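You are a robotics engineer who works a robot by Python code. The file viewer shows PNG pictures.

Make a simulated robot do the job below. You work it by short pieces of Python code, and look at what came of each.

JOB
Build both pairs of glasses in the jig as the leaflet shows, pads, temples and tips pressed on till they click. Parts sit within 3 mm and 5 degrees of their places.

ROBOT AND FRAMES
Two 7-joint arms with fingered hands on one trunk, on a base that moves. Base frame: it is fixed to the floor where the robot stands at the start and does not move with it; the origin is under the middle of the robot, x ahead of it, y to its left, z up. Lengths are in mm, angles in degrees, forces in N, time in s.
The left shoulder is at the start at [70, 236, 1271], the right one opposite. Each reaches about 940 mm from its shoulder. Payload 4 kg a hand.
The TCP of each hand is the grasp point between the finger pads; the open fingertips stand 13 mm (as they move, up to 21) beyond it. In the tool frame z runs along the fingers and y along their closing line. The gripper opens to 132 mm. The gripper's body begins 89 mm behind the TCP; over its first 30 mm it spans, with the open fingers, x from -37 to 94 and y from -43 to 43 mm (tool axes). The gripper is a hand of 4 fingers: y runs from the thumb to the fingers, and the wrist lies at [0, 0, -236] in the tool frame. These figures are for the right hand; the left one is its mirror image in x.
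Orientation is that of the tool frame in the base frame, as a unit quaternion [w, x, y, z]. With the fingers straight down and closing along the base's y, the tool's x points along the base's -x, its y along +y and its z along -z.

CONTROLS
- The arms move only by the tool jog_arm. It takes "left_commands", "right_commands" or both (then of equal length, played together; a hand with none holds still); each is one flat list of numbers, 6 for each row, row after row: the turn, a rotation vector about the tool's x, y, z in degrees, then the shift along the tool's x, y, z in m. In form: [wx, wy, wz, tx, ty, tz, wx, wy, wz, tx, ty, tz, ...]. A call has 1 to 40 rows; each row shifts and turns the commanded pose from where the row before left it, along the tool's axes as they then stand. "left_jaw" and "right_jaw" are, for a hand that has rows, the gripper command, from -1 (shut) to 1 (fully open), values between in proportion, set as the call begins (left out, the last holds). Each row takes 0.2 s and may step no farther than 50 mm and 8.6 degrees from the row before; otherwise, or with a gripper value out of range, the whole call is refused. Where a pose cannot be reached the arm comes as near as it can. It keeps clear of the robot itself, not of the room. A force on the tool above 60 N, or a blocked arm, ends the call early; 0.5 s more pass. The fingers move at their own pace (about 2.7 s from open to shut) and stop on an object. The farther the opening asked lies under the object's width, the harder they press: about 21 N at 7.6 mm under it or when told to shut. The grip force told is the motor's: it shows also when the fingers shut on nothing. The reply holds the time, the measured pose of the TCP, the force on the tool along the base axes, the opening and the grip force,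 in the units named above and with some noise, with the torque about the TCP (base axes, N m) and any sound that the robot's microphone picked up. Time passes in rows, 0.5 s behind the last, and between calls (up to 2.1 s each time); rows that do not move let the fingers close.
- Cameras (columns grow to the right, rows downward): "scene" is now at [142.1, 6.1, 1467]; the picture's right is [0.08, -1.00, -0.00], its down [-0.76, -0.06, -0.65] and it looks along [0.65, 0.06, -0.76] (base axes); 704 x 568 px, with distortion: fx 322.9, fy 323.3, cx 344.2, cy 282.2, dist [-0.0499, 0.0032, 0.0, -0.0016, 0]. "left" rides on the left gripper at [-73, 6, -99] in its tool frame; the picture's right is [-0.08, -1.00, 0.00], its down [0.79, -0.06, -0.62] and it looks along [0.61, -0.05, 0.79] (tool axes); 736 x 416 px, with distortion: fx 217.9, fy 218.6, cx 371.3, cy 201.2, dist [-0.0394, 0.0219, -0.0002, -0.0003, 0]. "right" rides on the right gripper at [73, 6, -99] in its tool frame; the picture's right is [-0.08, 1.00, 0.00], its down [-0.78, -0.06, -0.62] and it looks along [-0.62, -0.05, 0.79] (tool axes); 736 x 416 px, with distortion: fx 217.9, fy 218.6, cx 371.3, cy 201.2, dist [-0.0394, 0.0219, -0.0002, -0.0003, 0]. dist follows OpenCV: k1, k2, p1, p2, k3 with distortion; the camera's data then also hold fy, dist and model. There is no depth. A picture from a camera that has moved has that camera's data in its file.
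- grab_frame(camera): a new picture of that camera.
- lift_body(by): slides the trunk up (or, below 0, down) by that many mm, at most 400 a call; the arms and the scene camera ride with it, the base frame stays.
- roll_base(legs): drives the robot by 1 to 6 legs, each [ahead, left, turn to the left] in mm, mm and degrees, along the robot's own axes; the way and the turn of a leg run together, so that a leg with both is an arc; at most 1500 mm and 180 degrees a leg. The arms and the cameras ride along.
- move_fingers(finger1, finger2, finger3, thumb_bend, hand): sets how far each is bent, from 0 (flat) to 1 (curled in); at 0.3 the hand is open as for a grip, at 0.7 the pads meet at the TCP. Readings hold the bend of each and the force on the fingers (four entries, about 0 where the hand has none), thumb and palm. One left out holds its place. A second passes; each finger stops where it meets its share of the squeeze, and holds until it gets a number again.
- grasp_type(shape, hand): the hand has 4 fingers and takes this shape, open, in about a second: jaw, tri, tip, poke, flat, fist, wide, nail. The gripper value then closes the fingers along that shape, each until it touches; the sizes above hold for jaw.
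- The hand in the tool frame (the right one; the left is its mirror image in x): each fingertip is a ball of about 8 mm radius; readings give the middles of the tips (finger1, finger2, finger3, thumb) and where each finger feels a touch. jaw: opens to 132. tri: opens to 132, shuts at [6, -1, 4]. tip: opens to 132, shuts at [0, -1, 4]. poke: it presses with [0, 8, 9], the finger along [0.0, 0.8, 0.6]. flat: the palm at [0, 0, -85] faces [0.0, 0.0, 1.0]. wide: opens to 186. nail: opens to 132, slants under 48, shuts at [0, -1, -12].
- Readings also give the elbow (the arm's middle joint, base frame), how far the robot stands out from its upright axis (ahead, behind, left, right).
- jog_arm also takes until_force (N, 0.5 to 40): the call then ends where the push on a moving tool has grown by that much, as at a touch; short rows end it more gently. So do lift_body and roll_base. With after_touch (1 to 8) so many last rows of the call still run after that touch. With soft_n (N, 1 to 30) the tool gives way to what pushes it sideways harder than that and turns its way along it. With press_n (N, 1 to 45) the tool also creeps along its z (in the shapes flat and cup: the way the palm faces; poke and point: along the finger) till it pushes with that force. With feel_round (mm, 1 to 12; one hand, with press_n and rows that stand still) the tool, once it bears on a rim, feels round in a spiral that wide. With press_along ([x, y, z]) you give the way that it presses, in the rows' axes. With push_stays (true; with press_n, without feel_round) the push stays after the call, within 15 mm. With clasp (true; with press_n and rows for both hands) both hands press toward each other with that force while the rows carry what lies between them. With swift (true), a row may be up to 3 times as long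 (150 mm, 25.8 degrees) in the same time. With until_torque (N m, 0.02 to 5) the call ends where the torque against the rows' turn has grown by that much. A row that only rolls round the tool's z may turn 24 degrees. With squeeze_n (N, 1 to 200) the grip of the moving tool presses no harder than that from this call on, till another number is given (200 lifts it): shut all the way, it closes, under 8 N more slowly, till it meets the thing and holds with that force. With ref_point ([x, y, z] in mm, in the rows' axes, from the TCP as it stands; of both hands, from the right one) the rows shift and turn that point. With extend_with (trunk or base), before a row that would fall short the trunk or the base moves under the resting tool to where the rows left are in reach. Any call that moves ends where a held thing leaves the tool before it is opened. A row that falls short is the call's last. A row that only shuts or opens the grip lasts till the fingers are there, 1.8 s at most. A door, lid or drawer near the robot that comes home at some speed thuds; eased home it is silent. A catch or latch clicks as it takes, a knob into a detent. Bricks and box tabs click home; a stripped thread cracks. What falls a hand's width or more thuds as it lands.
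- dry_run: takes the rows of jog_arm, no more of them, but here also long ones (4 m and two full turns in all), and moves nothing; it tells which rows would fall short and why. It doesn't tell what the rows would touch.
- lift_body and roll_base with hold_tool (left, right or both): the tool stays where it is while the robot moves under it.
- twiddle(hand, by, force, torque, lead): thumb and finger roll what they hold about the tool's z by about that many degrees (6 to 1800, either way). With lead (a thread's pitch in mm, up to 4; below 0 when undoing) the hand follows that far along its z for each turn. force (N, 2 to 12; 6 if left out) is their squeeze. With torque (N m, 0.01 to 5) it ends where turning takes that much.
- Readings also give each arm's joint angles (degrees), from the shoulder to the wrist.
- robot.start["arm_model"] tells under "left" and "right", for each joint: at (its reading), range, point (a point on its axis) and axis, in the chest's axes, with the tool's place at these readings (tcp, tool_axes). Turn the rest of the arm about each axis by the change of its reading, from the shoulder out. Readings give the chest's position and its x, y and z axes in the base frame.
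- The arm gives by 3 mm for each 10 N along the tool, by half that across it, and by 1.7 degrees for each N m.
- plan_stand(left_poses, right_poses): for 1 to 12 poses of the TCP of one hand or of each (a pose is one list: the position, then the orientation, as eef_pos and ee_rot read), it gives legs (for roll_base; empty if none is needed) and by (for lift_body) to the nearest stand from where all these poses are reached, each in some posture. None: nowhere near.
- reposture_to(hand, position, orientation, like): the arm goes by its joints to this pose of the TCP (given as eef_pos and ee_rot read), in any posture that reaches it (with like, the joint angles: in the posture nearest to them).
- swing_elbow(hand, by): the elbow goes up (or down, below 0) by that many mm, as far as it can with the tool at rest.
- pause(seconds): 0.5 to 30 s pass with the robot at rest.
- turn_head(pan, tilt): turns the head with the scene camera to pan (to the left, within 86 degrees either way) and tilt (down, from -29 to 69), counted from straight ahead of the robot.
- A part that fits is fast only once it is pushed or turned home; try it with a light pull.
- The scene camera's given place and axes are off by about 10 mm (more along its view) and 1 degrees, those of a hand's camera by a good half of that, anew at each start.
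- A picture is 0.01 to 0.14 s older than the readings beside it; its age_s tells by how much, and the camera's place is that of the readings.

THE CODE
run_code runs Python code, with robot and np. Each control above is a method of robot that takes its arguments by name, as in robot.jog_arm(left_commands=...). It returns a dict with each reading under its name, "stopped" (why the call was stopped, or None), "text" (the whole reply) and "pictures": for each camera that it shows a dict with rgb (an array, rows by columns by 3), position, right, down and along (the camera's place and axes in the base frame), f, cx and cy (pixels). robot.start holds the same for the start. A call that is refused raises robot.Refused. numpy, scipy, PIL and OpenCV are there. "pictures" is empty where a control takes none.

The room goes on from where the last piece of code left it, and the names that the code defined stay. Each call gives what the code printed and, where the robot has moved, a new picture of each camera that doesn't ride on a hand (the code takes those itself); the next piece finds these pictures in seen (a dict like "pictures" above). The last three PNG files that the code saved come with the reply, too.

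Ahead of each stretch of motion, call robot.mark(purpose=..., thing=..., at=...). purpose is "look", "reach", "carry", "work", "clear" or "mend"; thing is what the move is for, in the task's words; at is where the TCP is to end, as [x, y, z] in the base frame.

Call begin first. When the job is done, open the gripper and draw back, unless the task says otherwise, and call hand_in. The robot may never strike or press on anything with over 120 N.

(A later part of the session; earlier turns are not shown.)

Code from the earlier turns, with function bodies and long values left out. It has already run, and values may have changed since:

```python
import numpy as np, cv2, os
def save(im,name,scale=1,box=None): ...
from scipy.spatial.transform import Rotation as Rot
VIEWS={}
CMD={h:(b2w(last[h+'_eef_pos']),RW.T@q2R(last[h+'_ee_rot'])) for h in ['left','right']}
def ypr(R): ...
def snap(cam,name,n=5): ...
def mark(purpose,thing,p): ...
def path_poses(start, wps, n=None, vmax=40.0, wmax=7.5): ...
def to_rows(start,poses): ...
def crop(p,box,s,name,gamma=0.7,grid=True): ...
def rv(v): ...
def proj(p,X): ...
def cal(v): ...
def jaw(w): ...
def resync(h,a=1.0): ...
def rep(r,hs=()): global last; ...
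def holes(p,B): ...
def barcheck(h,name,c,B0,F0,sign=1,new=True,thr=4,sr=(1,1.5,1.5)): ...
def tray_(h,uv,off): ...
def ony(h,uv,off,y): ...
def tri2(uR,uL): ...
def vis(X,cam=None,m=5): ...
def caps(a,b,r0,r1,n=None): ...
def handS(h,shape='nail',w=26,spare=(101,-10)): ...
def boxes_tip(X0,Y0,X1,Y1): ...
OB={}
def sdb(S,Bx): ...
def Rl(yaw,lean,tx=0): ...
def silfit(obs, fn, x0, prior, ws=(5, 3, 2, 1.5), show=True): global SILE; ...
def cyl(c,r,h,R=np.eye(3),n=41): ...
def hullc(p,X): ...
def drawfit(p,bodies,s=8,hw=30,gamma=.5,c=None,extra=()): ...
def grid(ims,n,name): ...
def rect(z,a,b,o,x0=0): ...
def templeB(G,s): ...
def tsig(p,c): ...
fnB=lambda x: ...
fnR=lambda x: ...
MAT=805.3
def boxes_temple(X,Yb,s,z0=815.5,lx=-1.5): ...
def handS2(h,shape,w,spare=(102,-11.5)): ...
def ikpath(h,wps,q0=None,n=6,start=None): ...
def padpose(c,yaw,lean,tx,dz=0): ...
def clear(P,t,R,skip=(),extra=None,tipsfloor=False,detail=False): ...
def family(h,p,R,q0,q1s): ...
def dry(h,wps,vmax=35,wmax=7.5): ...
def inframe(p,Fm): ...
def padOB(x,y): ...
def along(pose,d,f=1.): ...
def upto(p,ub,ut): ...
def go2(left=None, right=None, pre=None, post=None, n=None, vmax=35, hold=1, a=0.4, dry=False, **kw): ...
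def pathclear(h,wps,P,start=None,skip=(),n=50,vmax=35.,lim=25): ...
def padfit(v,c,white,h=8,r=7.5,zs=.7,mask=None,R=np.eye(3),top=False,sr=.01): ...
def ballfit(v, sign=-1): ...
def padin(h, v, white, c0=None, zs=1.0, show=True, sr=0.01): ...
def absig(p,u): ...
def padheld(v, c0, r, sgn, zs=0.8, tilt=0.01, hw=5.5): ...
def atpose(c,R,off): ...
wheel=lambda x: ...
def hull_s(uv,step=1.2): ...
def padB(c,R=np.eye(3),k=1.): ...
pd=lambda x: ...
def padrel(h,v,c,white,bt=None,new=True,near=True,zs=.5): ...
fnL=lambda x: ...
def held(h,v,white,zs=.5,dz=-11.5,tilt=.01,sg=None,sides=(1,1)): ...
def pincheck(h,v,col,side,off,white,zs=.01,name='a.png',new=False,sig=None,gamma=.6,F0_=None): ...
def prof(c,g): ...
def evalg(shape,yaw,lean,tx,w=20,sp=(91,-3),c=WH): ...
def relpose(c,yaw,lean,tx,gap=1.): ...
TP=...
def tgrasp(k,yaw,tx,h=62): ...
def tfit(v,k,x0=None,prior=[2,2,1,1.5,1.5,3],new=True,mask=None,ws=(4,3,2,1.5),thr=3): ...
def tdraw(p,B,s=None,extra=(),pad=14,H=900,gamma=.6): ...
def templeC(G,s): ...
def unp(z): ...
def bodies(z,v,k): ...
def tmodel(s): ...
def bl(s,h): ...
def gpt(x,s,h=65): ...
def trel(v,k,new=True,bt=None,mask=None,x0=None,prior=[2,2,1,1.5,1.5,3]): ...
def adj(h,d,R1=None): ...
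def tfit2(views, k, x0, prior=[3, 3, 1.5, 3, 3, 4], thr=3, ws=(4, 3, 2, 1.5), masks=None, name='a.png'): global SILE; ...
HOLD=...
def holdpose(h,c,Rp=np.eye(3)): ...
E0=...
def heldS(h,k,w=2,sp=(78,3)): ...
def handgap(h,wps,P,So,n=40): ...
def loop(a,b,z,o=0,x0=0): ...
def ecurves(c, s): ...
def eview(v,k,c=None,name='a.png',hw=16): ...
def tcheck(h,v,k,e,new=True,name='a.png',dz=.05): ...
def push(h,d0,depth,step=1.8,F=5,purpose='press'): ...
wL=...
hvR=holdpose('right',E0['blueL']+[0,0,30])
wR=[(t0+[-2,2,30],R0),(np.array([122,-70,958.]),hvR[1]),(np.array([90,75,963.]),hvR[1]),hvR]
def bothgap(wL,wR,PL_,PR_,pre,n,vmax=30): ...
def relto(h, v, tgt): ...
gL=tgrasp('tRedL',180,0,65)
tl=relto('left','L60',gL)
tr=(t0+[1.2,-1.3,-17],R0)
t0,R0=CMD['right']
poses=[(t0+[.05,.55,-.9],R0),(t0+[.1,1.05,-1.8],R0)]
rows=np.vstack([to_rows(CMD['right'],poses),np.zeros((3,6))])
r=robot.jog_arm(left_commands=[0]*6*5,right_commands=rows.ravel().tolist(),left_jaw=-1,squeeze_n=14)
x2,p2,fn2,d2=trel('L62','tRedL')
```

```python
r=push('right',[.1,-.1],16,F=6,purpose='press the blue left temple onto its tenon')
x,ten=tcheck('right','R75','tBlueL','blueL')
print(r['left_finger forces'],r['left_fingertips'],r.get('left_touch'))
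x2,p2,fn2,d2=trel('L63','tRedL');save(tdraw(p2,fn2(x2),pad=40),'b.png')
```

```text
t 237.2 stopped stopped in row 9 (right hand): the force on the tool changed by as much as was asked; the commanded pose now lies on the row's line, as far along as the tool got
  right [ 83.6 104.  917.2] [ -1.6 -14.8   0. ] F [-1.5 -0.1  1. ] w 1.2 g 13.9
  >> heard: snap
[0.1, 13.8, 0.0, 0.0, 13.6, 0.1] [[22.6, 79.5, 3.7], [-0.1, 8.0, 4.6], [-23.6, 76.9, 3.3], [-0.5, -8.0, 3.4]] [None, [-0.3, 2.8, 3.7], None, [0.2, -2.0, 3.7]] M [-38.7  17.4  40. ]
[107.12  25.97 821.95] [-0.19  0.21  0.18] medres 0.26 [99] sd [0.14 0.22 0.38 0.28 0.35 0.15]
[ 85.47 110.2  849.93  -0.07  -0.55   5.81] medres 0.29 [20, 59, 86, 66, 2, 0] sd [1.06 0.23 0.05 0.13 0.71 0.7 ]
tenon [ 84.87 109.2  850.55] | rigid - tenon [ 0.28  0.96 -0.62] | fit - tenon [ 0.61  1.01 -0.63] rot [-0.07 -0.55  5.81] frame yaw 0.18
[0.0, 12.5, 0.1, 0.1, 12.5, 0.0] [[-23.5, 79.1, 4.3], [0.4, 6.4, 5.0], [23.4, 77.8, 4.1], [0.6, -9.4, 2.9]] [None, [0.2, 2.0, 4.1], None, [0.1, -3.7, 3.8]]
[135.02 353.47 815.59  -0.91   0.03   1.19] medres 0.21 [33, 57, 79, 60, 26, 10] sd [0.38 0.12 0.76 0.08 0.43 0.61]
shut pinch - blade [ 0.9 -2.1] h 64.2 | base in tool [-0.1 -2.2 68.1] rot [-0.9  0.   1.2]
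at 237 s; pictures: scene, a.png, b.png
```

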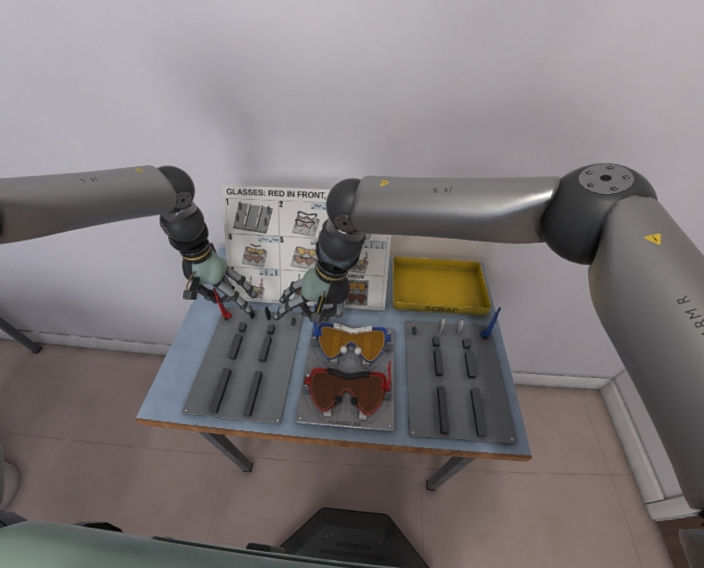

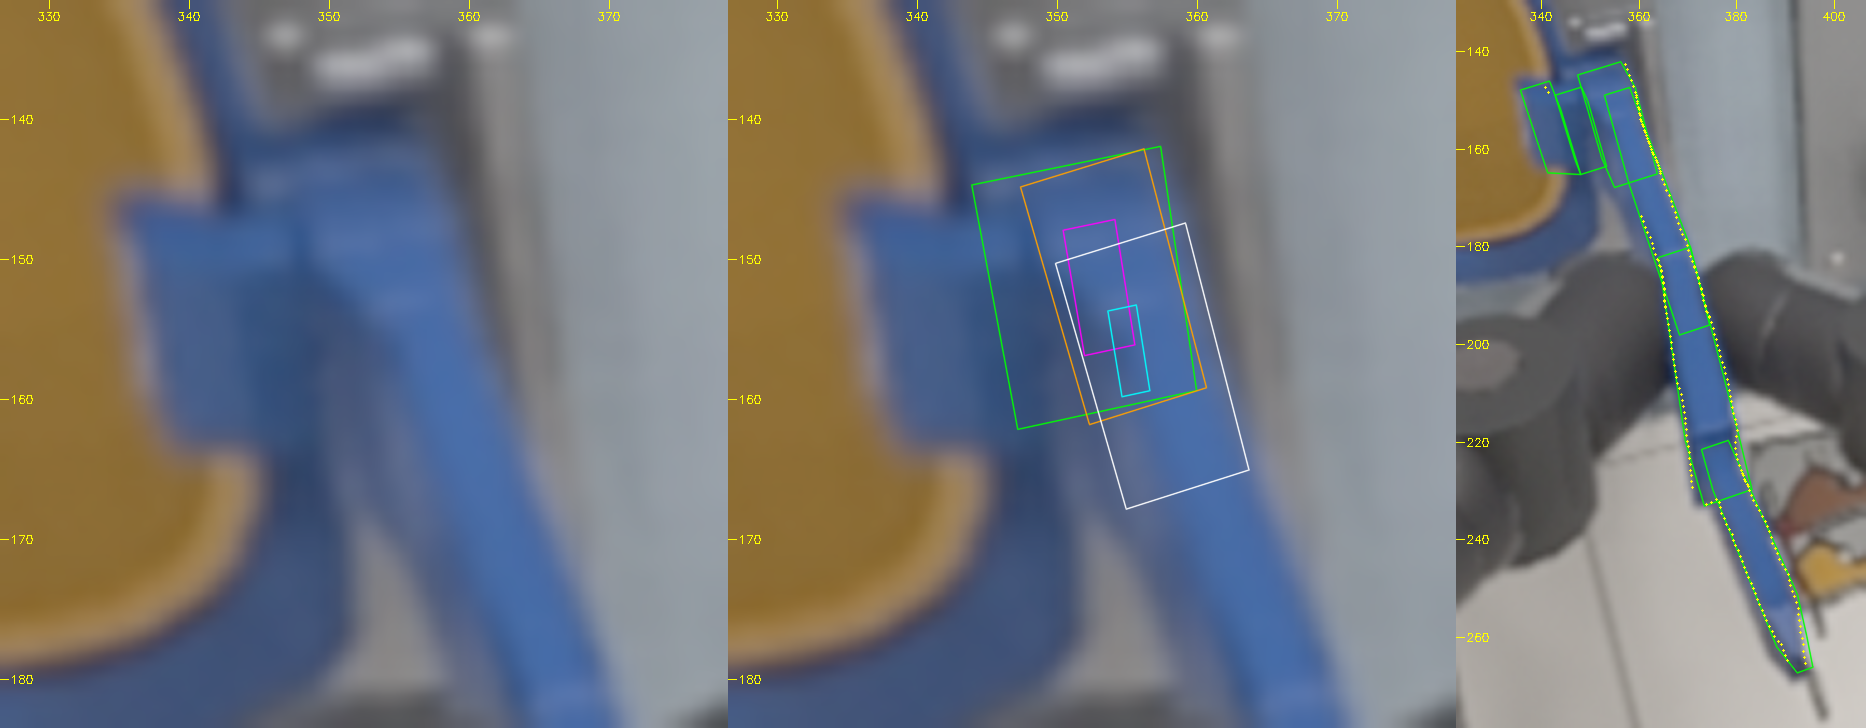

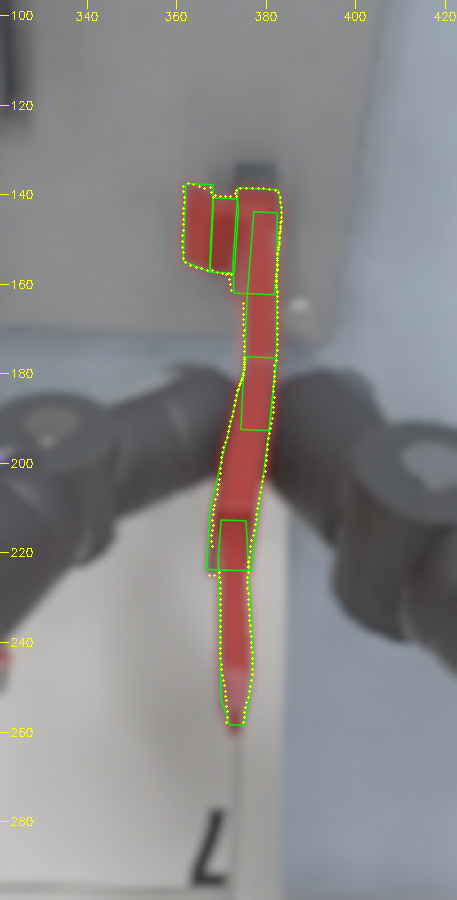

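```python
OB['mBlueL']=boxes_temple(84.6,108.8,-1,z0=850.6,lx=-3);OB.pop('tRedL',None)
tL_,RL_=cal('L63')['tool'];HOLD['left']=(np.array([-.1,-2.2,68.1]),RL_.T@rv([-.9,0,.5]))
TP['tBlueR']=np.r_[137.8,-302.6,815.3,0,0,0];M_T=np.array([0,.8,3.9])
gR=tgrasp('tBlueR',0,0,65);hR=(gR[0]+[0,0,72],gR[1])
resync('right',.5);resync('left',.5)
t0,R0=CMD['right']
wR=[(t0+[-1.5,-2,45],R0),(t0+[-2,-3,80],R0),(np.array([100,-60,1003.]),Rl(0,0,-8)),(np.array([132,-270,985.]),Rl(0,0,-1)),hR]
PoR=handS2('right','tip',28);pathclear('right',wR,PoR,n=100);ikpath('right',wR+[gR])
hvL=holdpose('left',E0['redL']+[0,0,30]);print(hvL[0],ypr(hvL[1]))
t0,R0=CMD['left']
wL=[(t0+[0,0,12],R0),(t0+[0,0,38],R0),(np.array([85,322,958.]),hvL[1]),(np.array([-18,200,965.]),hvL[1]),(hvL[0]+[0,12,12],hvL[1]),hvL]
PLh=heldS('left','tRedL');pathclear('left',wL,PLh,n=100,lim=35);ikpath('left',wL+[holdpose('left',E0['redL'])])
bothgap(wL,wR,PLh,PoR,{'right':3,'left':3},{'left':20})
go2(left=wL,right=wR,pre={'right':3,'left':3},n={'left':20},vmax=30,dry=True)
print([np.round(q[0]) for q in path_poses(CMD['left'],wL,20,vmax=30)[:6]])
```

```text
right clear: {'mBlueL': (9.6, 'tipF', 0), 'tBlueR': (20.4, 'tipF', 99)}
[ 82. 102. 962.] [ -1.6 -14.8   0. ] q [ 100.    2. -105.   79.  -62.   15.   82.] err 0.0 margin 22
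[ 82. 101. 997.] [ -1.6 -14.8   0. ] q [ 104.    2. -106.   80.  -62.   19.   85.] err 0.0 margin 22
[ 100.  -60. 1003.] [-0. -8.  0.] q [ 110.   18. -113.   91.  -65.   21.   74.] err 0.0 margin 19
[ 132. -270.  985.] [-0. -1.  0.] q [ 111.   35. -121.   87.  -72.   19.   50.] err 0.0 margin 12
[ 137. -300.  956.] [-0. -0.  0.] q [ 107.   37. -120.   84.  -72.   16.   46.] err 0.0 margin 12
[ 137. -300.  884.] [-0. -0.  0.] q [  96.   37. -115.   80.  -70.    8.   43.] err 0.0 margin 14
[-32.  104.6 948.6] [179.5   1.   -0. ]
left clear: {'mat': (5.8, 'part', 0), 'eB1': (27.5, 'spare', 0), 'trayR': (33.7, 'part', 0), 'red': (16.4, 'part', 99)}
[135. 351. 896.] [-180.     0.1   -0. ] q [  98.   44. -115.   76.  -72.   10.   32.] err 0.0 margin 12
[135. 351. 922.] [-180.     0.1   -0. ] q [ 102.   44. -118.   78.  -73.   12.   33.] err 0.0 margin 11
[ 85. 322. 958.] [179.5   1.   -0. ] q [ 111.   48. -121.   96.  -74.   11.   44.] err 0.0 margin 10
[-18. 200. 965.] [179.5   1.   -0. ] q [ 114.   43. -119.  123.  -71.    8.   76.] err 0.0 margin 13
[-32. 117. 961.] [179.5   1.   -0. ] q [ 113.   30. -117.  123.  -68.    9.   89.] err 0.0 margin 16
[-32. 105. 949.] [179.5   1.   -0. ] q [ 111.   28. -117.  121.  -68.    7.   90.] err 0.0 margin 16
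[-32. 105. 919.] [179.5   1.   -0. ] q [ 106.   27. -117.  120.  -68.    3.   89.] err 0.0 margin 16
gaps [80, 80, 80, 82, 85, 91, 89, 89, 99, 121, 141, 158, 172, 187, 202, 217, 230, 241, 248, 251, 248, 245, 241]
rows {'left': 23, 'right': 22} every row is in reach
[array([135., 351., 891.]), array([135., 351., 907.]), array([135., 351., 925.]), array([124., 346., 939.]), array([106., 335., 951.]), array([ 87., 324., 958.])]
at 237 s; pictures: scene
```

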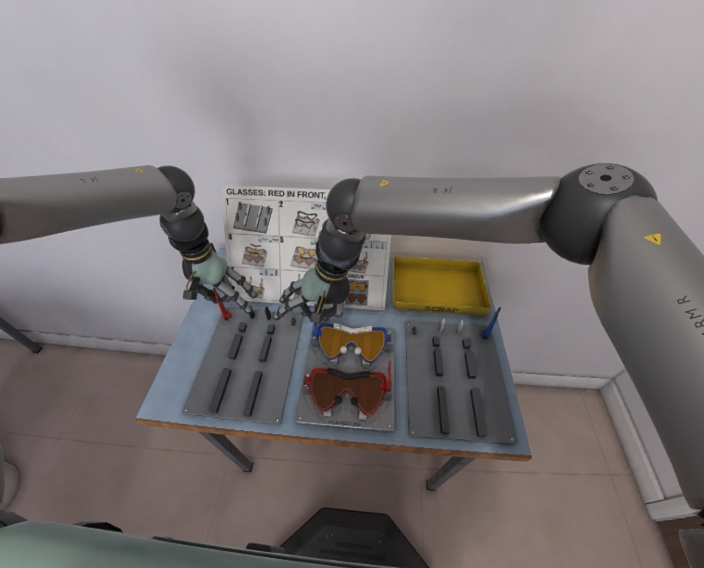

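```python
mark('carry','red left temple to the red frame (right hand on to the blue right temple)',hvL[0])
r=go2(left=wL,right=wR,pre={'right':3},n={'left':25},vmax=30,hold=1,right_jaw=jaw(27))
p=snap('left','L64',8);p=cal('L64');t,R=p['tool'];o,Rh=HOLD['left'];xg=np.r_[t+R@o,Rot.from_matrix(R@Rh).as_rotvec(degrees=True)]
x2,p2,fn2,d2=trel('L64','tRedL',new=False,x0=xg,prior=[2,2,.3,2,2,3])
x,ten=tcheck('left','L64','tRedL','redL',new=False)
x1,p1,fn1=tfit('R76','tBlueR');save(tdraw(p1,fn1(x1)),'b.png')
save(np.hstack([crop(VIEWS[v],[335,125,415,270],6,None,.7) for v in ['L63','L64']]),'c.png')
```

```text
rows {'left': 25, 'right': 22} every row is in reach
t 243.3 stopped None
  err [-0.6  1.8 -1.8] [0.  0.  0.1]
  left [-32.6 106.4 946.8] [179.5   1.1   0.1] F [ 0.4  0.8 -0.1] w 1.8 g 14.4 ff [0.0, 12.4, 0.0, 0.0, 12.4, 0.1] q [ 108.   29. -114.  122.  -70.    6.   90.]
    tips [ 0.4  6.4  5.   0.6 -9.4  2.9] W [-32.2 100.1 941.7 -31.9 115.8 944.1] spare [79.1  4.3 77.8  4.1]
  err [-1.1 -0.5 -0.1] [-0.1  0.2  0.3]
  right [ 135.7 -301.   956.1] [-0.1  0.2  0.3] F [-1.1  0.2 -0.4] w 27.0 g 0.0 ff [0.1, 0.2, 0.0, 0.0, 0.0, 0.0] q [ 110.   37. -123.   86.  -70.   17.   48.]
    tips [  0.1  20.5   5.2  -0.1 -23.3   3.9] W [ 135.6 -280.5  950.9  135.8 -324.3  952.3] spare [102.7 -11.8 103.1 -11.1]
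[-32.59 109.64 878.77  -0.02   0.57  -0.78] medres 0.18 [33, 60, 73, 64, 22, 10] sd [0.26 0.11 0.29 0.08 0.25 0.62]
shut pinch - blade [ 0.3 -1.2] h 64.1 | base in tool [-0.1 -2.  68.1] rot [-0.   0.6 -0.8]
[-10.06  25.34 821.23] [-0.17  0.06  0.68] medres 0.15 [90] sd [0.17 0.26 0.5  0.31 0.38 0.18]
[-32.42 109.79 878.76   0.05   0.45  -0.04] medres 0.17 [20, 54, 73, 63, 3, 0] sd [0.99 0.14 0.05 0.09 0.56 0.65]
tenon [-33.12 108.36 849.81] | rigid - tenon [ 0.55  1.45 28.96] | fit - tenon [ 0.71  1.43 28.96] rot [ 0.05  0.45 -0.04] frame yaw 0.69
[ 138.53 -300.92  815.19   -0.08    0.22    2.59] medres 0.22 [26, 29, 37, 25, 17, 6] sd [0.42 0.23 0.95 0.15 0.29 1.4 ]
at 243 s; pictures: scene, a.png, b.png, c.png
```

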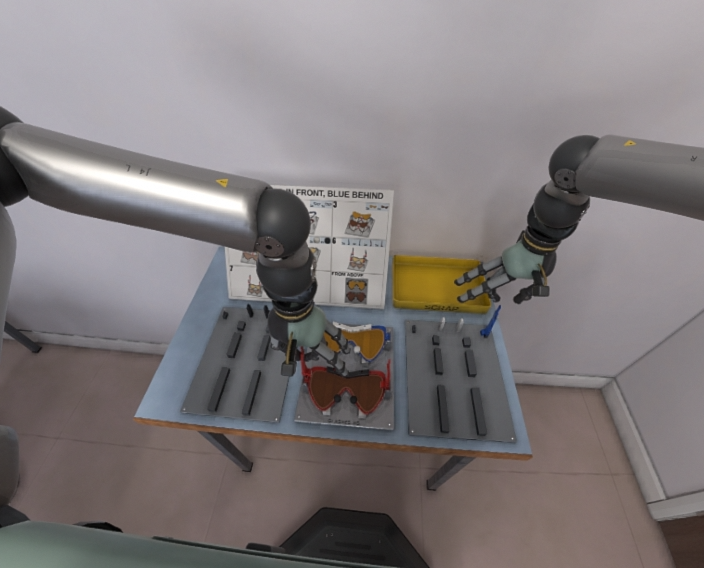

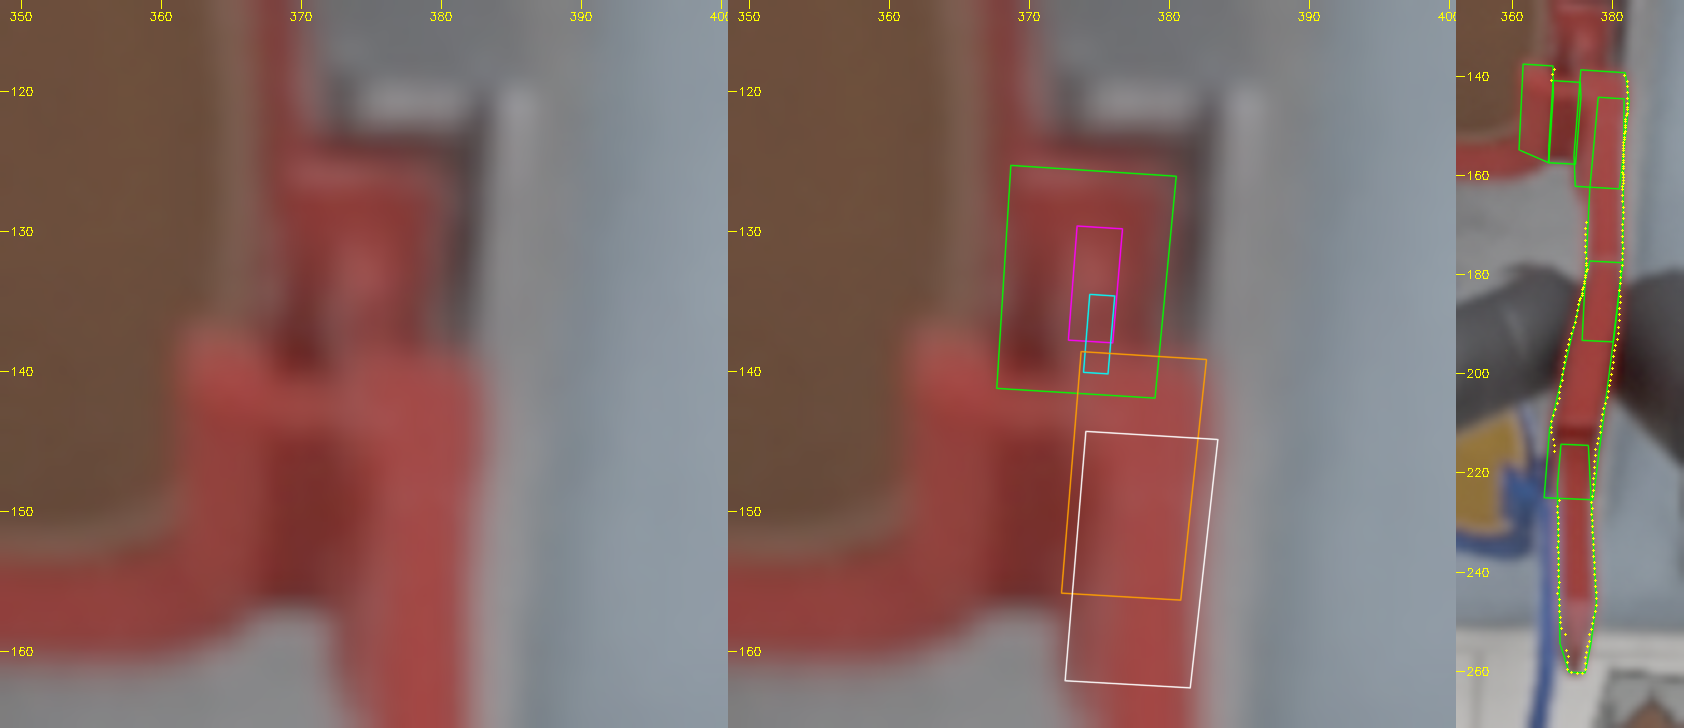

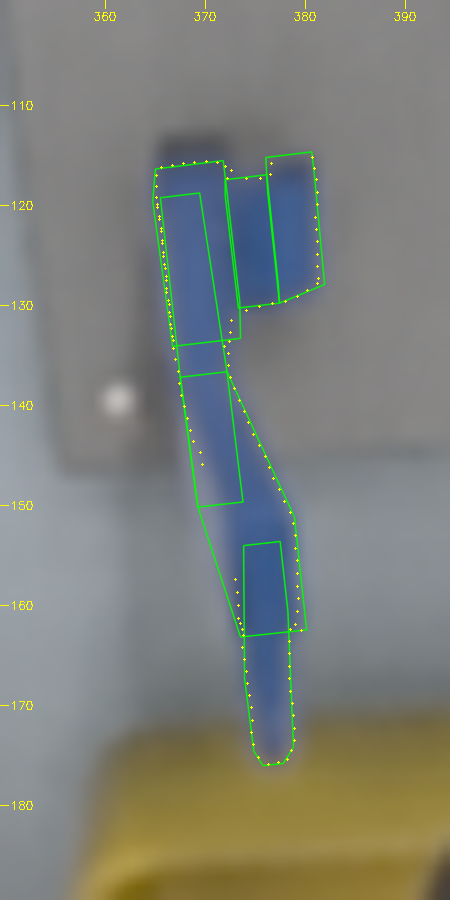

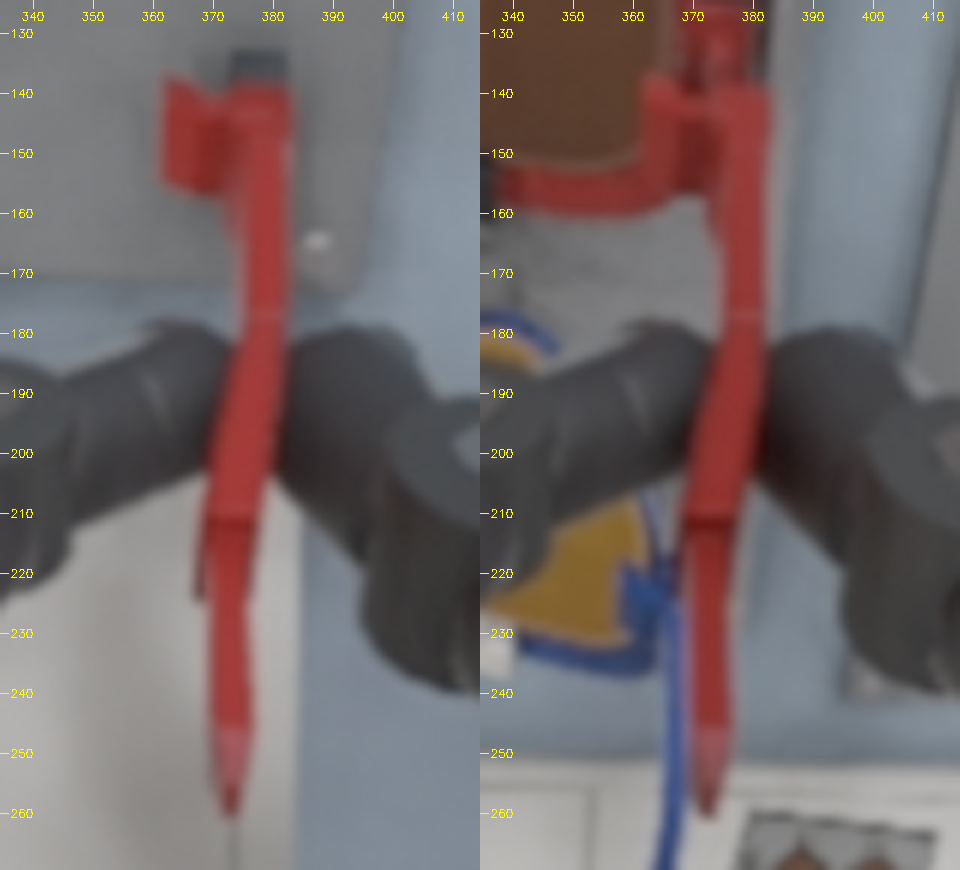

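```python
TP['tBlueR']=np.r_[138.5,-300.9,815.3,0,0,0];gR=tgrasp('tBlueR',0,0,65)
tr=relto('right','R76',gR);print(gR[0],tr[0])
t0,R0=CMD['left'];tl=(t0+[-.4,-.8,-17.3],R0)
mark('carry','red left temple down to its tenon (right hand round the blue right temple)',tl[0])
r=go2(right=[(tr[0]+[0,0,55],tr[1]),tr],left=[(t0+[-.4,-.8,-7],R0),tl],n={'right':8,'left':6},hold=1,a=0)
resync('right')
x,ten=tcheck('left','L65','tRedL','redL')
x1,p1,fn1,d1=trel('R77','tBlueR');save(tdraw(p1,fn1(x1),pad=40),'b.png')
```

```text
[ 137.5 -298.7  884.2] [ 138.2 -298.4  884.2]
rows {'left': 6, 'right': 8} every row is in reach
t 245.1 stopped None
  err [-0.9  0.2  0.7] [-0.   0.   0.1]
  left [-33.5 104.7 931.3] [179.5   1.1   0.1] F [-0.   0.4  0.2] w 1.8 g 14.2 ff [0.1, 12.4, 0.0, 0.0, 12.4, 0.0] q [ 107.   28. -116.  122.  -68.    4.   90.]
    tips [ 0.4  6.4  5.   0.6 -9.4  2.9] W [-33.2  98.4 926.2 -32.8 114.2 928.6] spare [79.1  4.3 77.8  4.1]
  err [-0.8 -0.4  1.3] [-0.1  0.2  0.3]
  right [ 137.4 -298.8  885.5] [-0.1  0.2  0.3] F [0.8 0.1 0.5] w 27.0 g 0.1 ff [0.1, 0.0, 0.0, 0.0, 0.0, 0.1] q [ 101.   35. -124.   82.  -64.   12.   47.]
    tips [  0.1  20.5   5.2  -0.1 -23.3   3.9] W [ 137.3 -278.3  880.3  137.5 -322.1  881.7] spare [102.7 -11.8 103.1 -11.1]
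[-10.18  24.52 822.79] [-0.26  0.1   0.74] medres 0.19 [88] sd [0.16 0.26 0.47 0.3  0.38 0.17]
[-33.63 108.15 863.28   0.07   0.64  -0.16] medres 0.23 [20, 55, 73, 65, 2, 0] sd [0.99 0.14 0.05 0.09 0.56 0.65]
tenon [-33.31 107.55 851.25] | rigid - tenon [-0.16  0.62 12.03] | fit - tenon [-0.33  0.6  12.03] rot [ 0.07  0.64 -0.16] frame yaw 0.74
[ 138.45 -302.2   815.44   -0.05    0.22    0.84] medres 0.17 [35, 62, 85, 67, 28, 9] sd [0.34 0.11 0.68 0.07 0.33 0.57]
shut pinch - blade [-0.1  1. ] h 66.2 | base in tool [-1.4 -3.2 70.1] rot [-0.1  0.2  0.8]
at 245 s; pictures: scene, a.png, b.png
```

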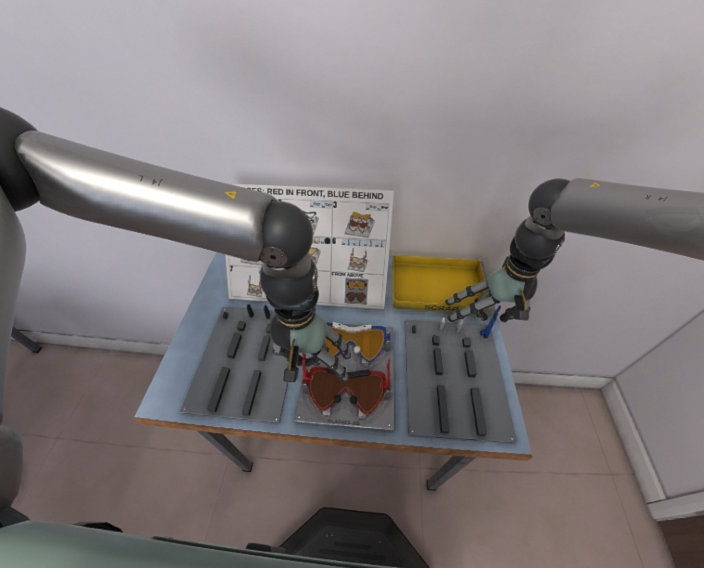

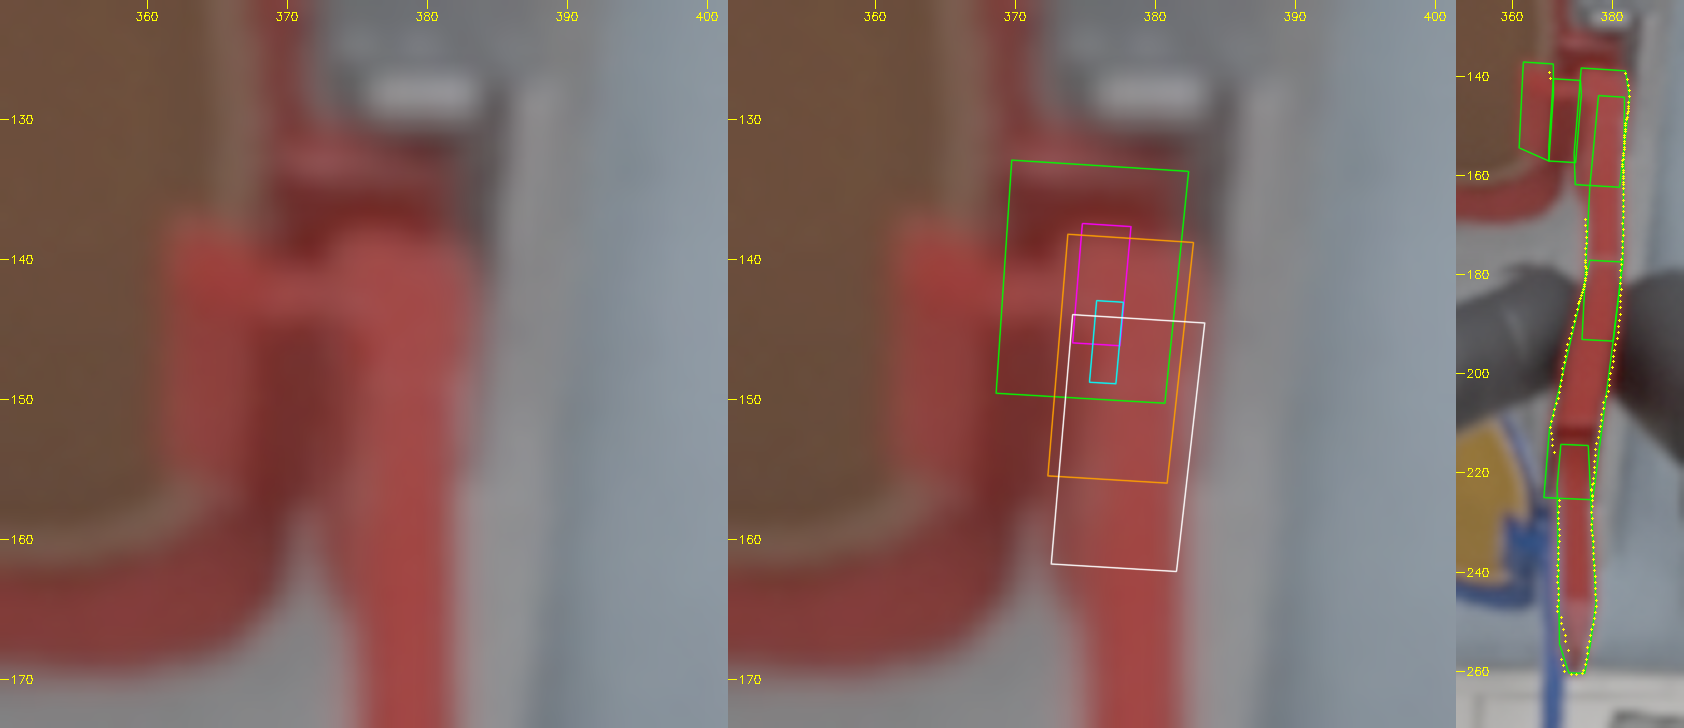

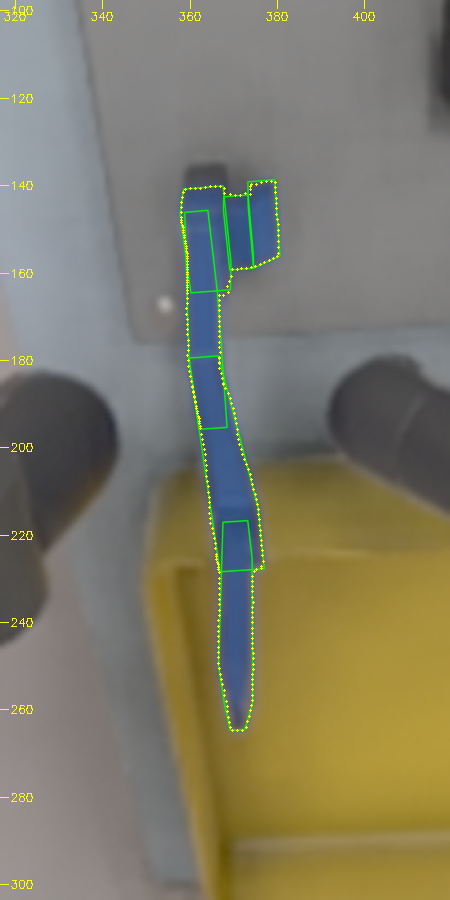

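```python
t0,R0=CMD['left'];n=10;poses=[(t0+[.2,-.1,-17*k/n],R0) for k in range(1,n+1)]
t1,R1=CMD['right'];rowsR=np.vstack([to_rows(CMD['right'],[(t1+[0,-.5,-.5],R1)]),np.zeros((n-1,6))]);CMD['right']=(t1+[0,-.5,-.5],R1)
mark('work','press the red left temple onto its tenon',poses[-3][0])
r=robot.jog_arm(left_commands=to_rows(CMD['left'],poses).ravel().tolist(),right_commands=rowsR.ravel().tolist(),right_jaw=-1,squeeze_n=14,until_force=6)
rep(r,('left','right'));resync('left')
for h in ['left','right']: print(r[h+'_finger forces'],r[h+'_fingertips'],r.get(h+'_touch'))
x,ten=tcheck('left','L66','tRedL','redL')
x1,p1,fn1,d1=trel('R78','tBlueR');save(tdraw(p1,fn1(x1),pad=40),'b.png')
```

```text
t 247.9 stopped stopped in row 10 (left hand): the force on the tool changed by as much as was asked; the commanded pose now lies on the row's line, as far along as the tool got
  left [-32.2 105.4 917.3] [179.6   1.1   0.1] F [-1.1  0.7  1.1] w 2.6 g 13.9
  right [ 136.8 -299.4  884.3] [-0.1  0.2  0.3] F [-0.5 -0.6  0.5] w 0.2 g 14.2
  >> heard: snap
[0.1, 13.6, 0.0, 0.1, 13.5, 0.0] [[-23.5, 79.1, 4.3], [-0.2, 6.5, 4.1], [23.4, 77.8, 4.1], [0.6, -9.4, 2.9]] [None, [-0.6, 1.5, 4.6], None, [-0.6, -3.3, 3.5]]
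[0.0, 13.0, 0.0, 0.1, 13.0, 0.0] [[22.7, 84.8, 0.6], [-0.9, 7.1, 4.5], [-23.1, 82.2, 2.2], [-0.2, -9.4, 2.9]] [None, [0.4, 2.3, 4.3], None, [0.5, -2.1, 4.3]]
[ -9.95  25.41 822.66] [-0.29  0.08  0.61] medres 0.16 [92] sd [0.15 0.24 0.41 0.28 0.36 0.16]
[-32.38 108.48 849.29  -0.17   0.73   0.2 ] medres 0.24 [20, 56, 74, 64, 2, 0] sd [1.07 0.15 0.05 0.1  0.65 0.69]
tenon [-32.89 108.51 851.07] | rigid - tenon [ 0.72  0.35 -1.78] | fit - tenon [ 0.51 -0.04 -1.78] rot [-0.17  0.73  0.2 ] frame yaw 0.61
[ 138.61 -301.78  815.71   -0.51    0.23    1.74] medres 0.16 [34, 59, 87, 66, 27, 9] sd [0.35 0.12 0.68 0.07 0.35 0.53]
shut pinch - blade [-1.1 -0.3] h 64.7 | base in tool [-2.2 -2.2 68.6] rot [-0.5  0.2  1.7]
at 248 s; pictures: scene, a.png, b.png
```

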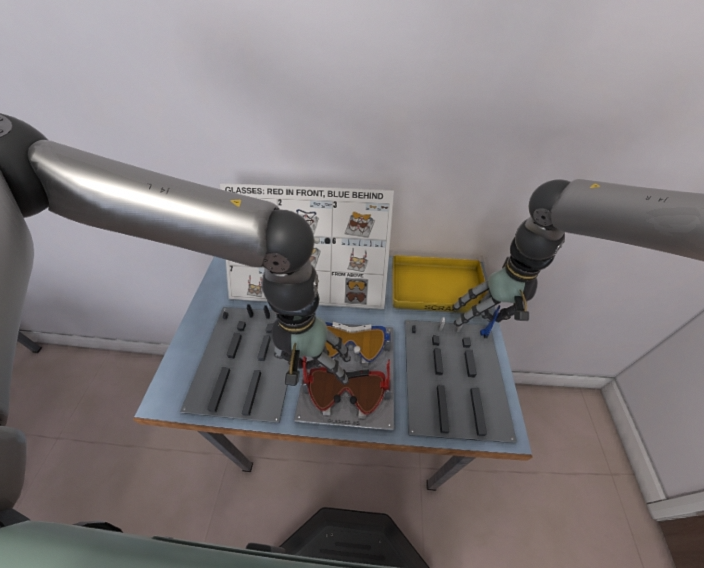

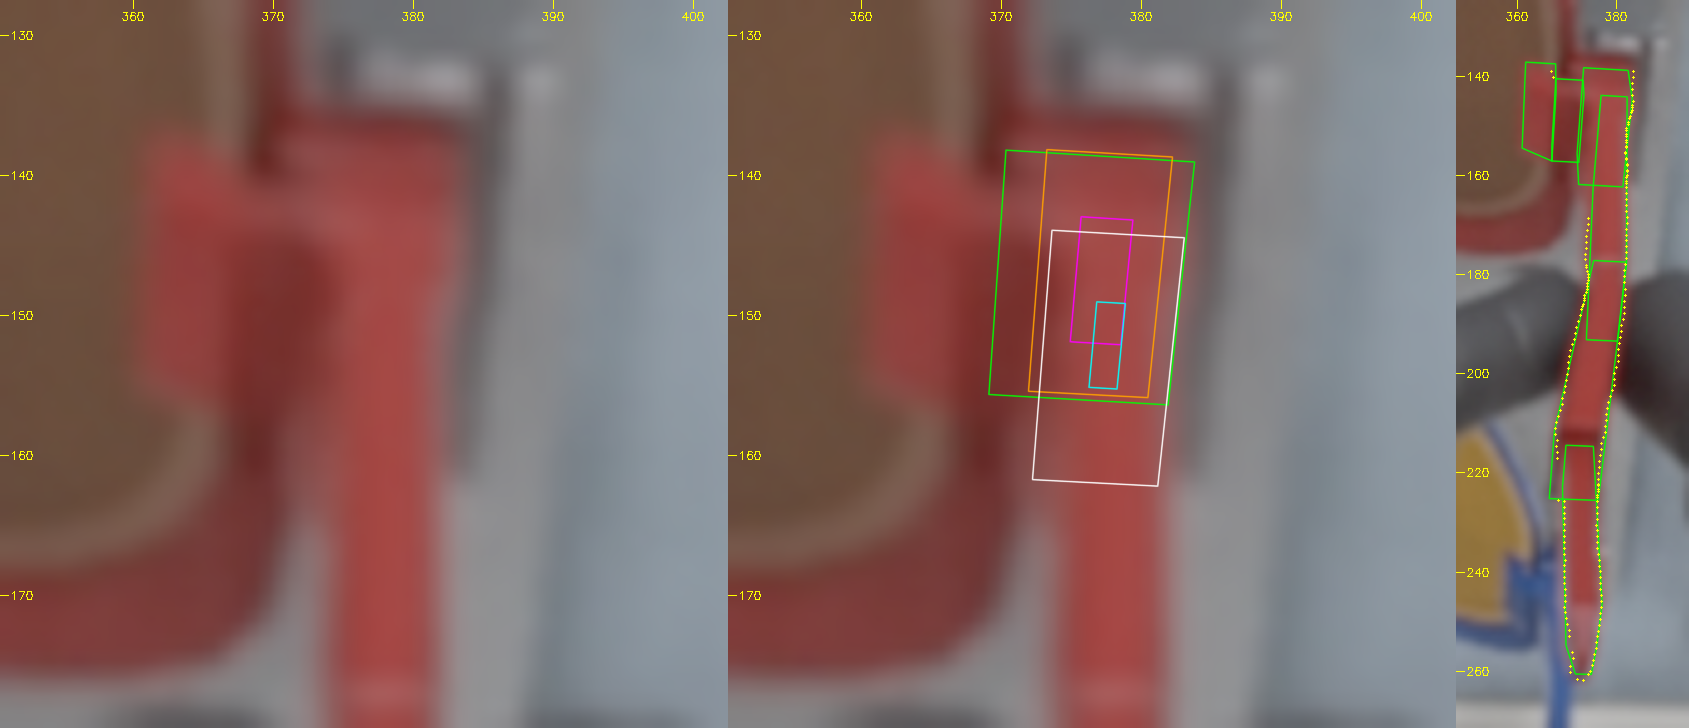

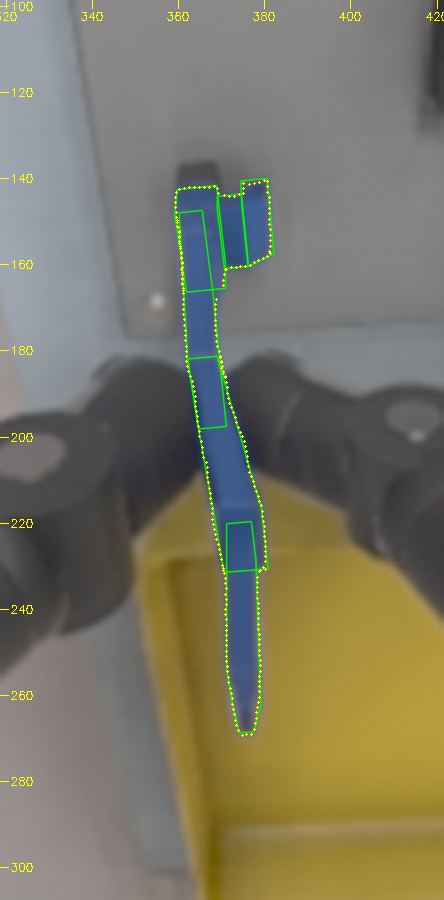

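```python
OB['mRedL']=boxes_temple(-32.6,108.3,-1,z0=850.6,lx=-3);OB.pop('tBlueR',None)
EP={'eB1':np.array([144.7,287.4,MAT]),'eB2':np.array([144.9,243.7,MAT]),'eW1':np.array([148,-191.5,MAT]),'eW2':np.array([147.6,-235.3,MAT])}
ES=[('R50','eW1'),('R49','eW1'),('R47','eW1'),('R70','eW1'),('R70','eW2'),('R77','eW2'),('R77','eW1'),('R76','eW2'),('L61','eB1'),('L56','eB2'),('L56','eB1'),('L60','eB1')]
ims=[]
for v,k in ES:
    p=cal(v);u=proj(p,EP[k]+np.array([[0,0,0],[0,0,45]]));c=u.mean(0);hw=int(np.abs(u[1]-u[0]).max()/2+16);c=np.clip(np.round(c).astype(int),[hw,hw],[736-hw,416-hw])
    im=crop(p,[c[0]-hw,c[1]-hw,c[0]+hw,c[1]+hw],450/(2*hw),None,.45 if k[1]=='B' else .8,False);im=cv2.resize(im,(450,450));cv2.putText(im,v+k,(5,440),0,.5,(255,255,0),1);ims.append(im)
save(np.vstack([np.hstack(ims[i:i+4]) for i in range(0,12,4)]),'a.png')
```

```text
at 248 s; pictures: a.png
```

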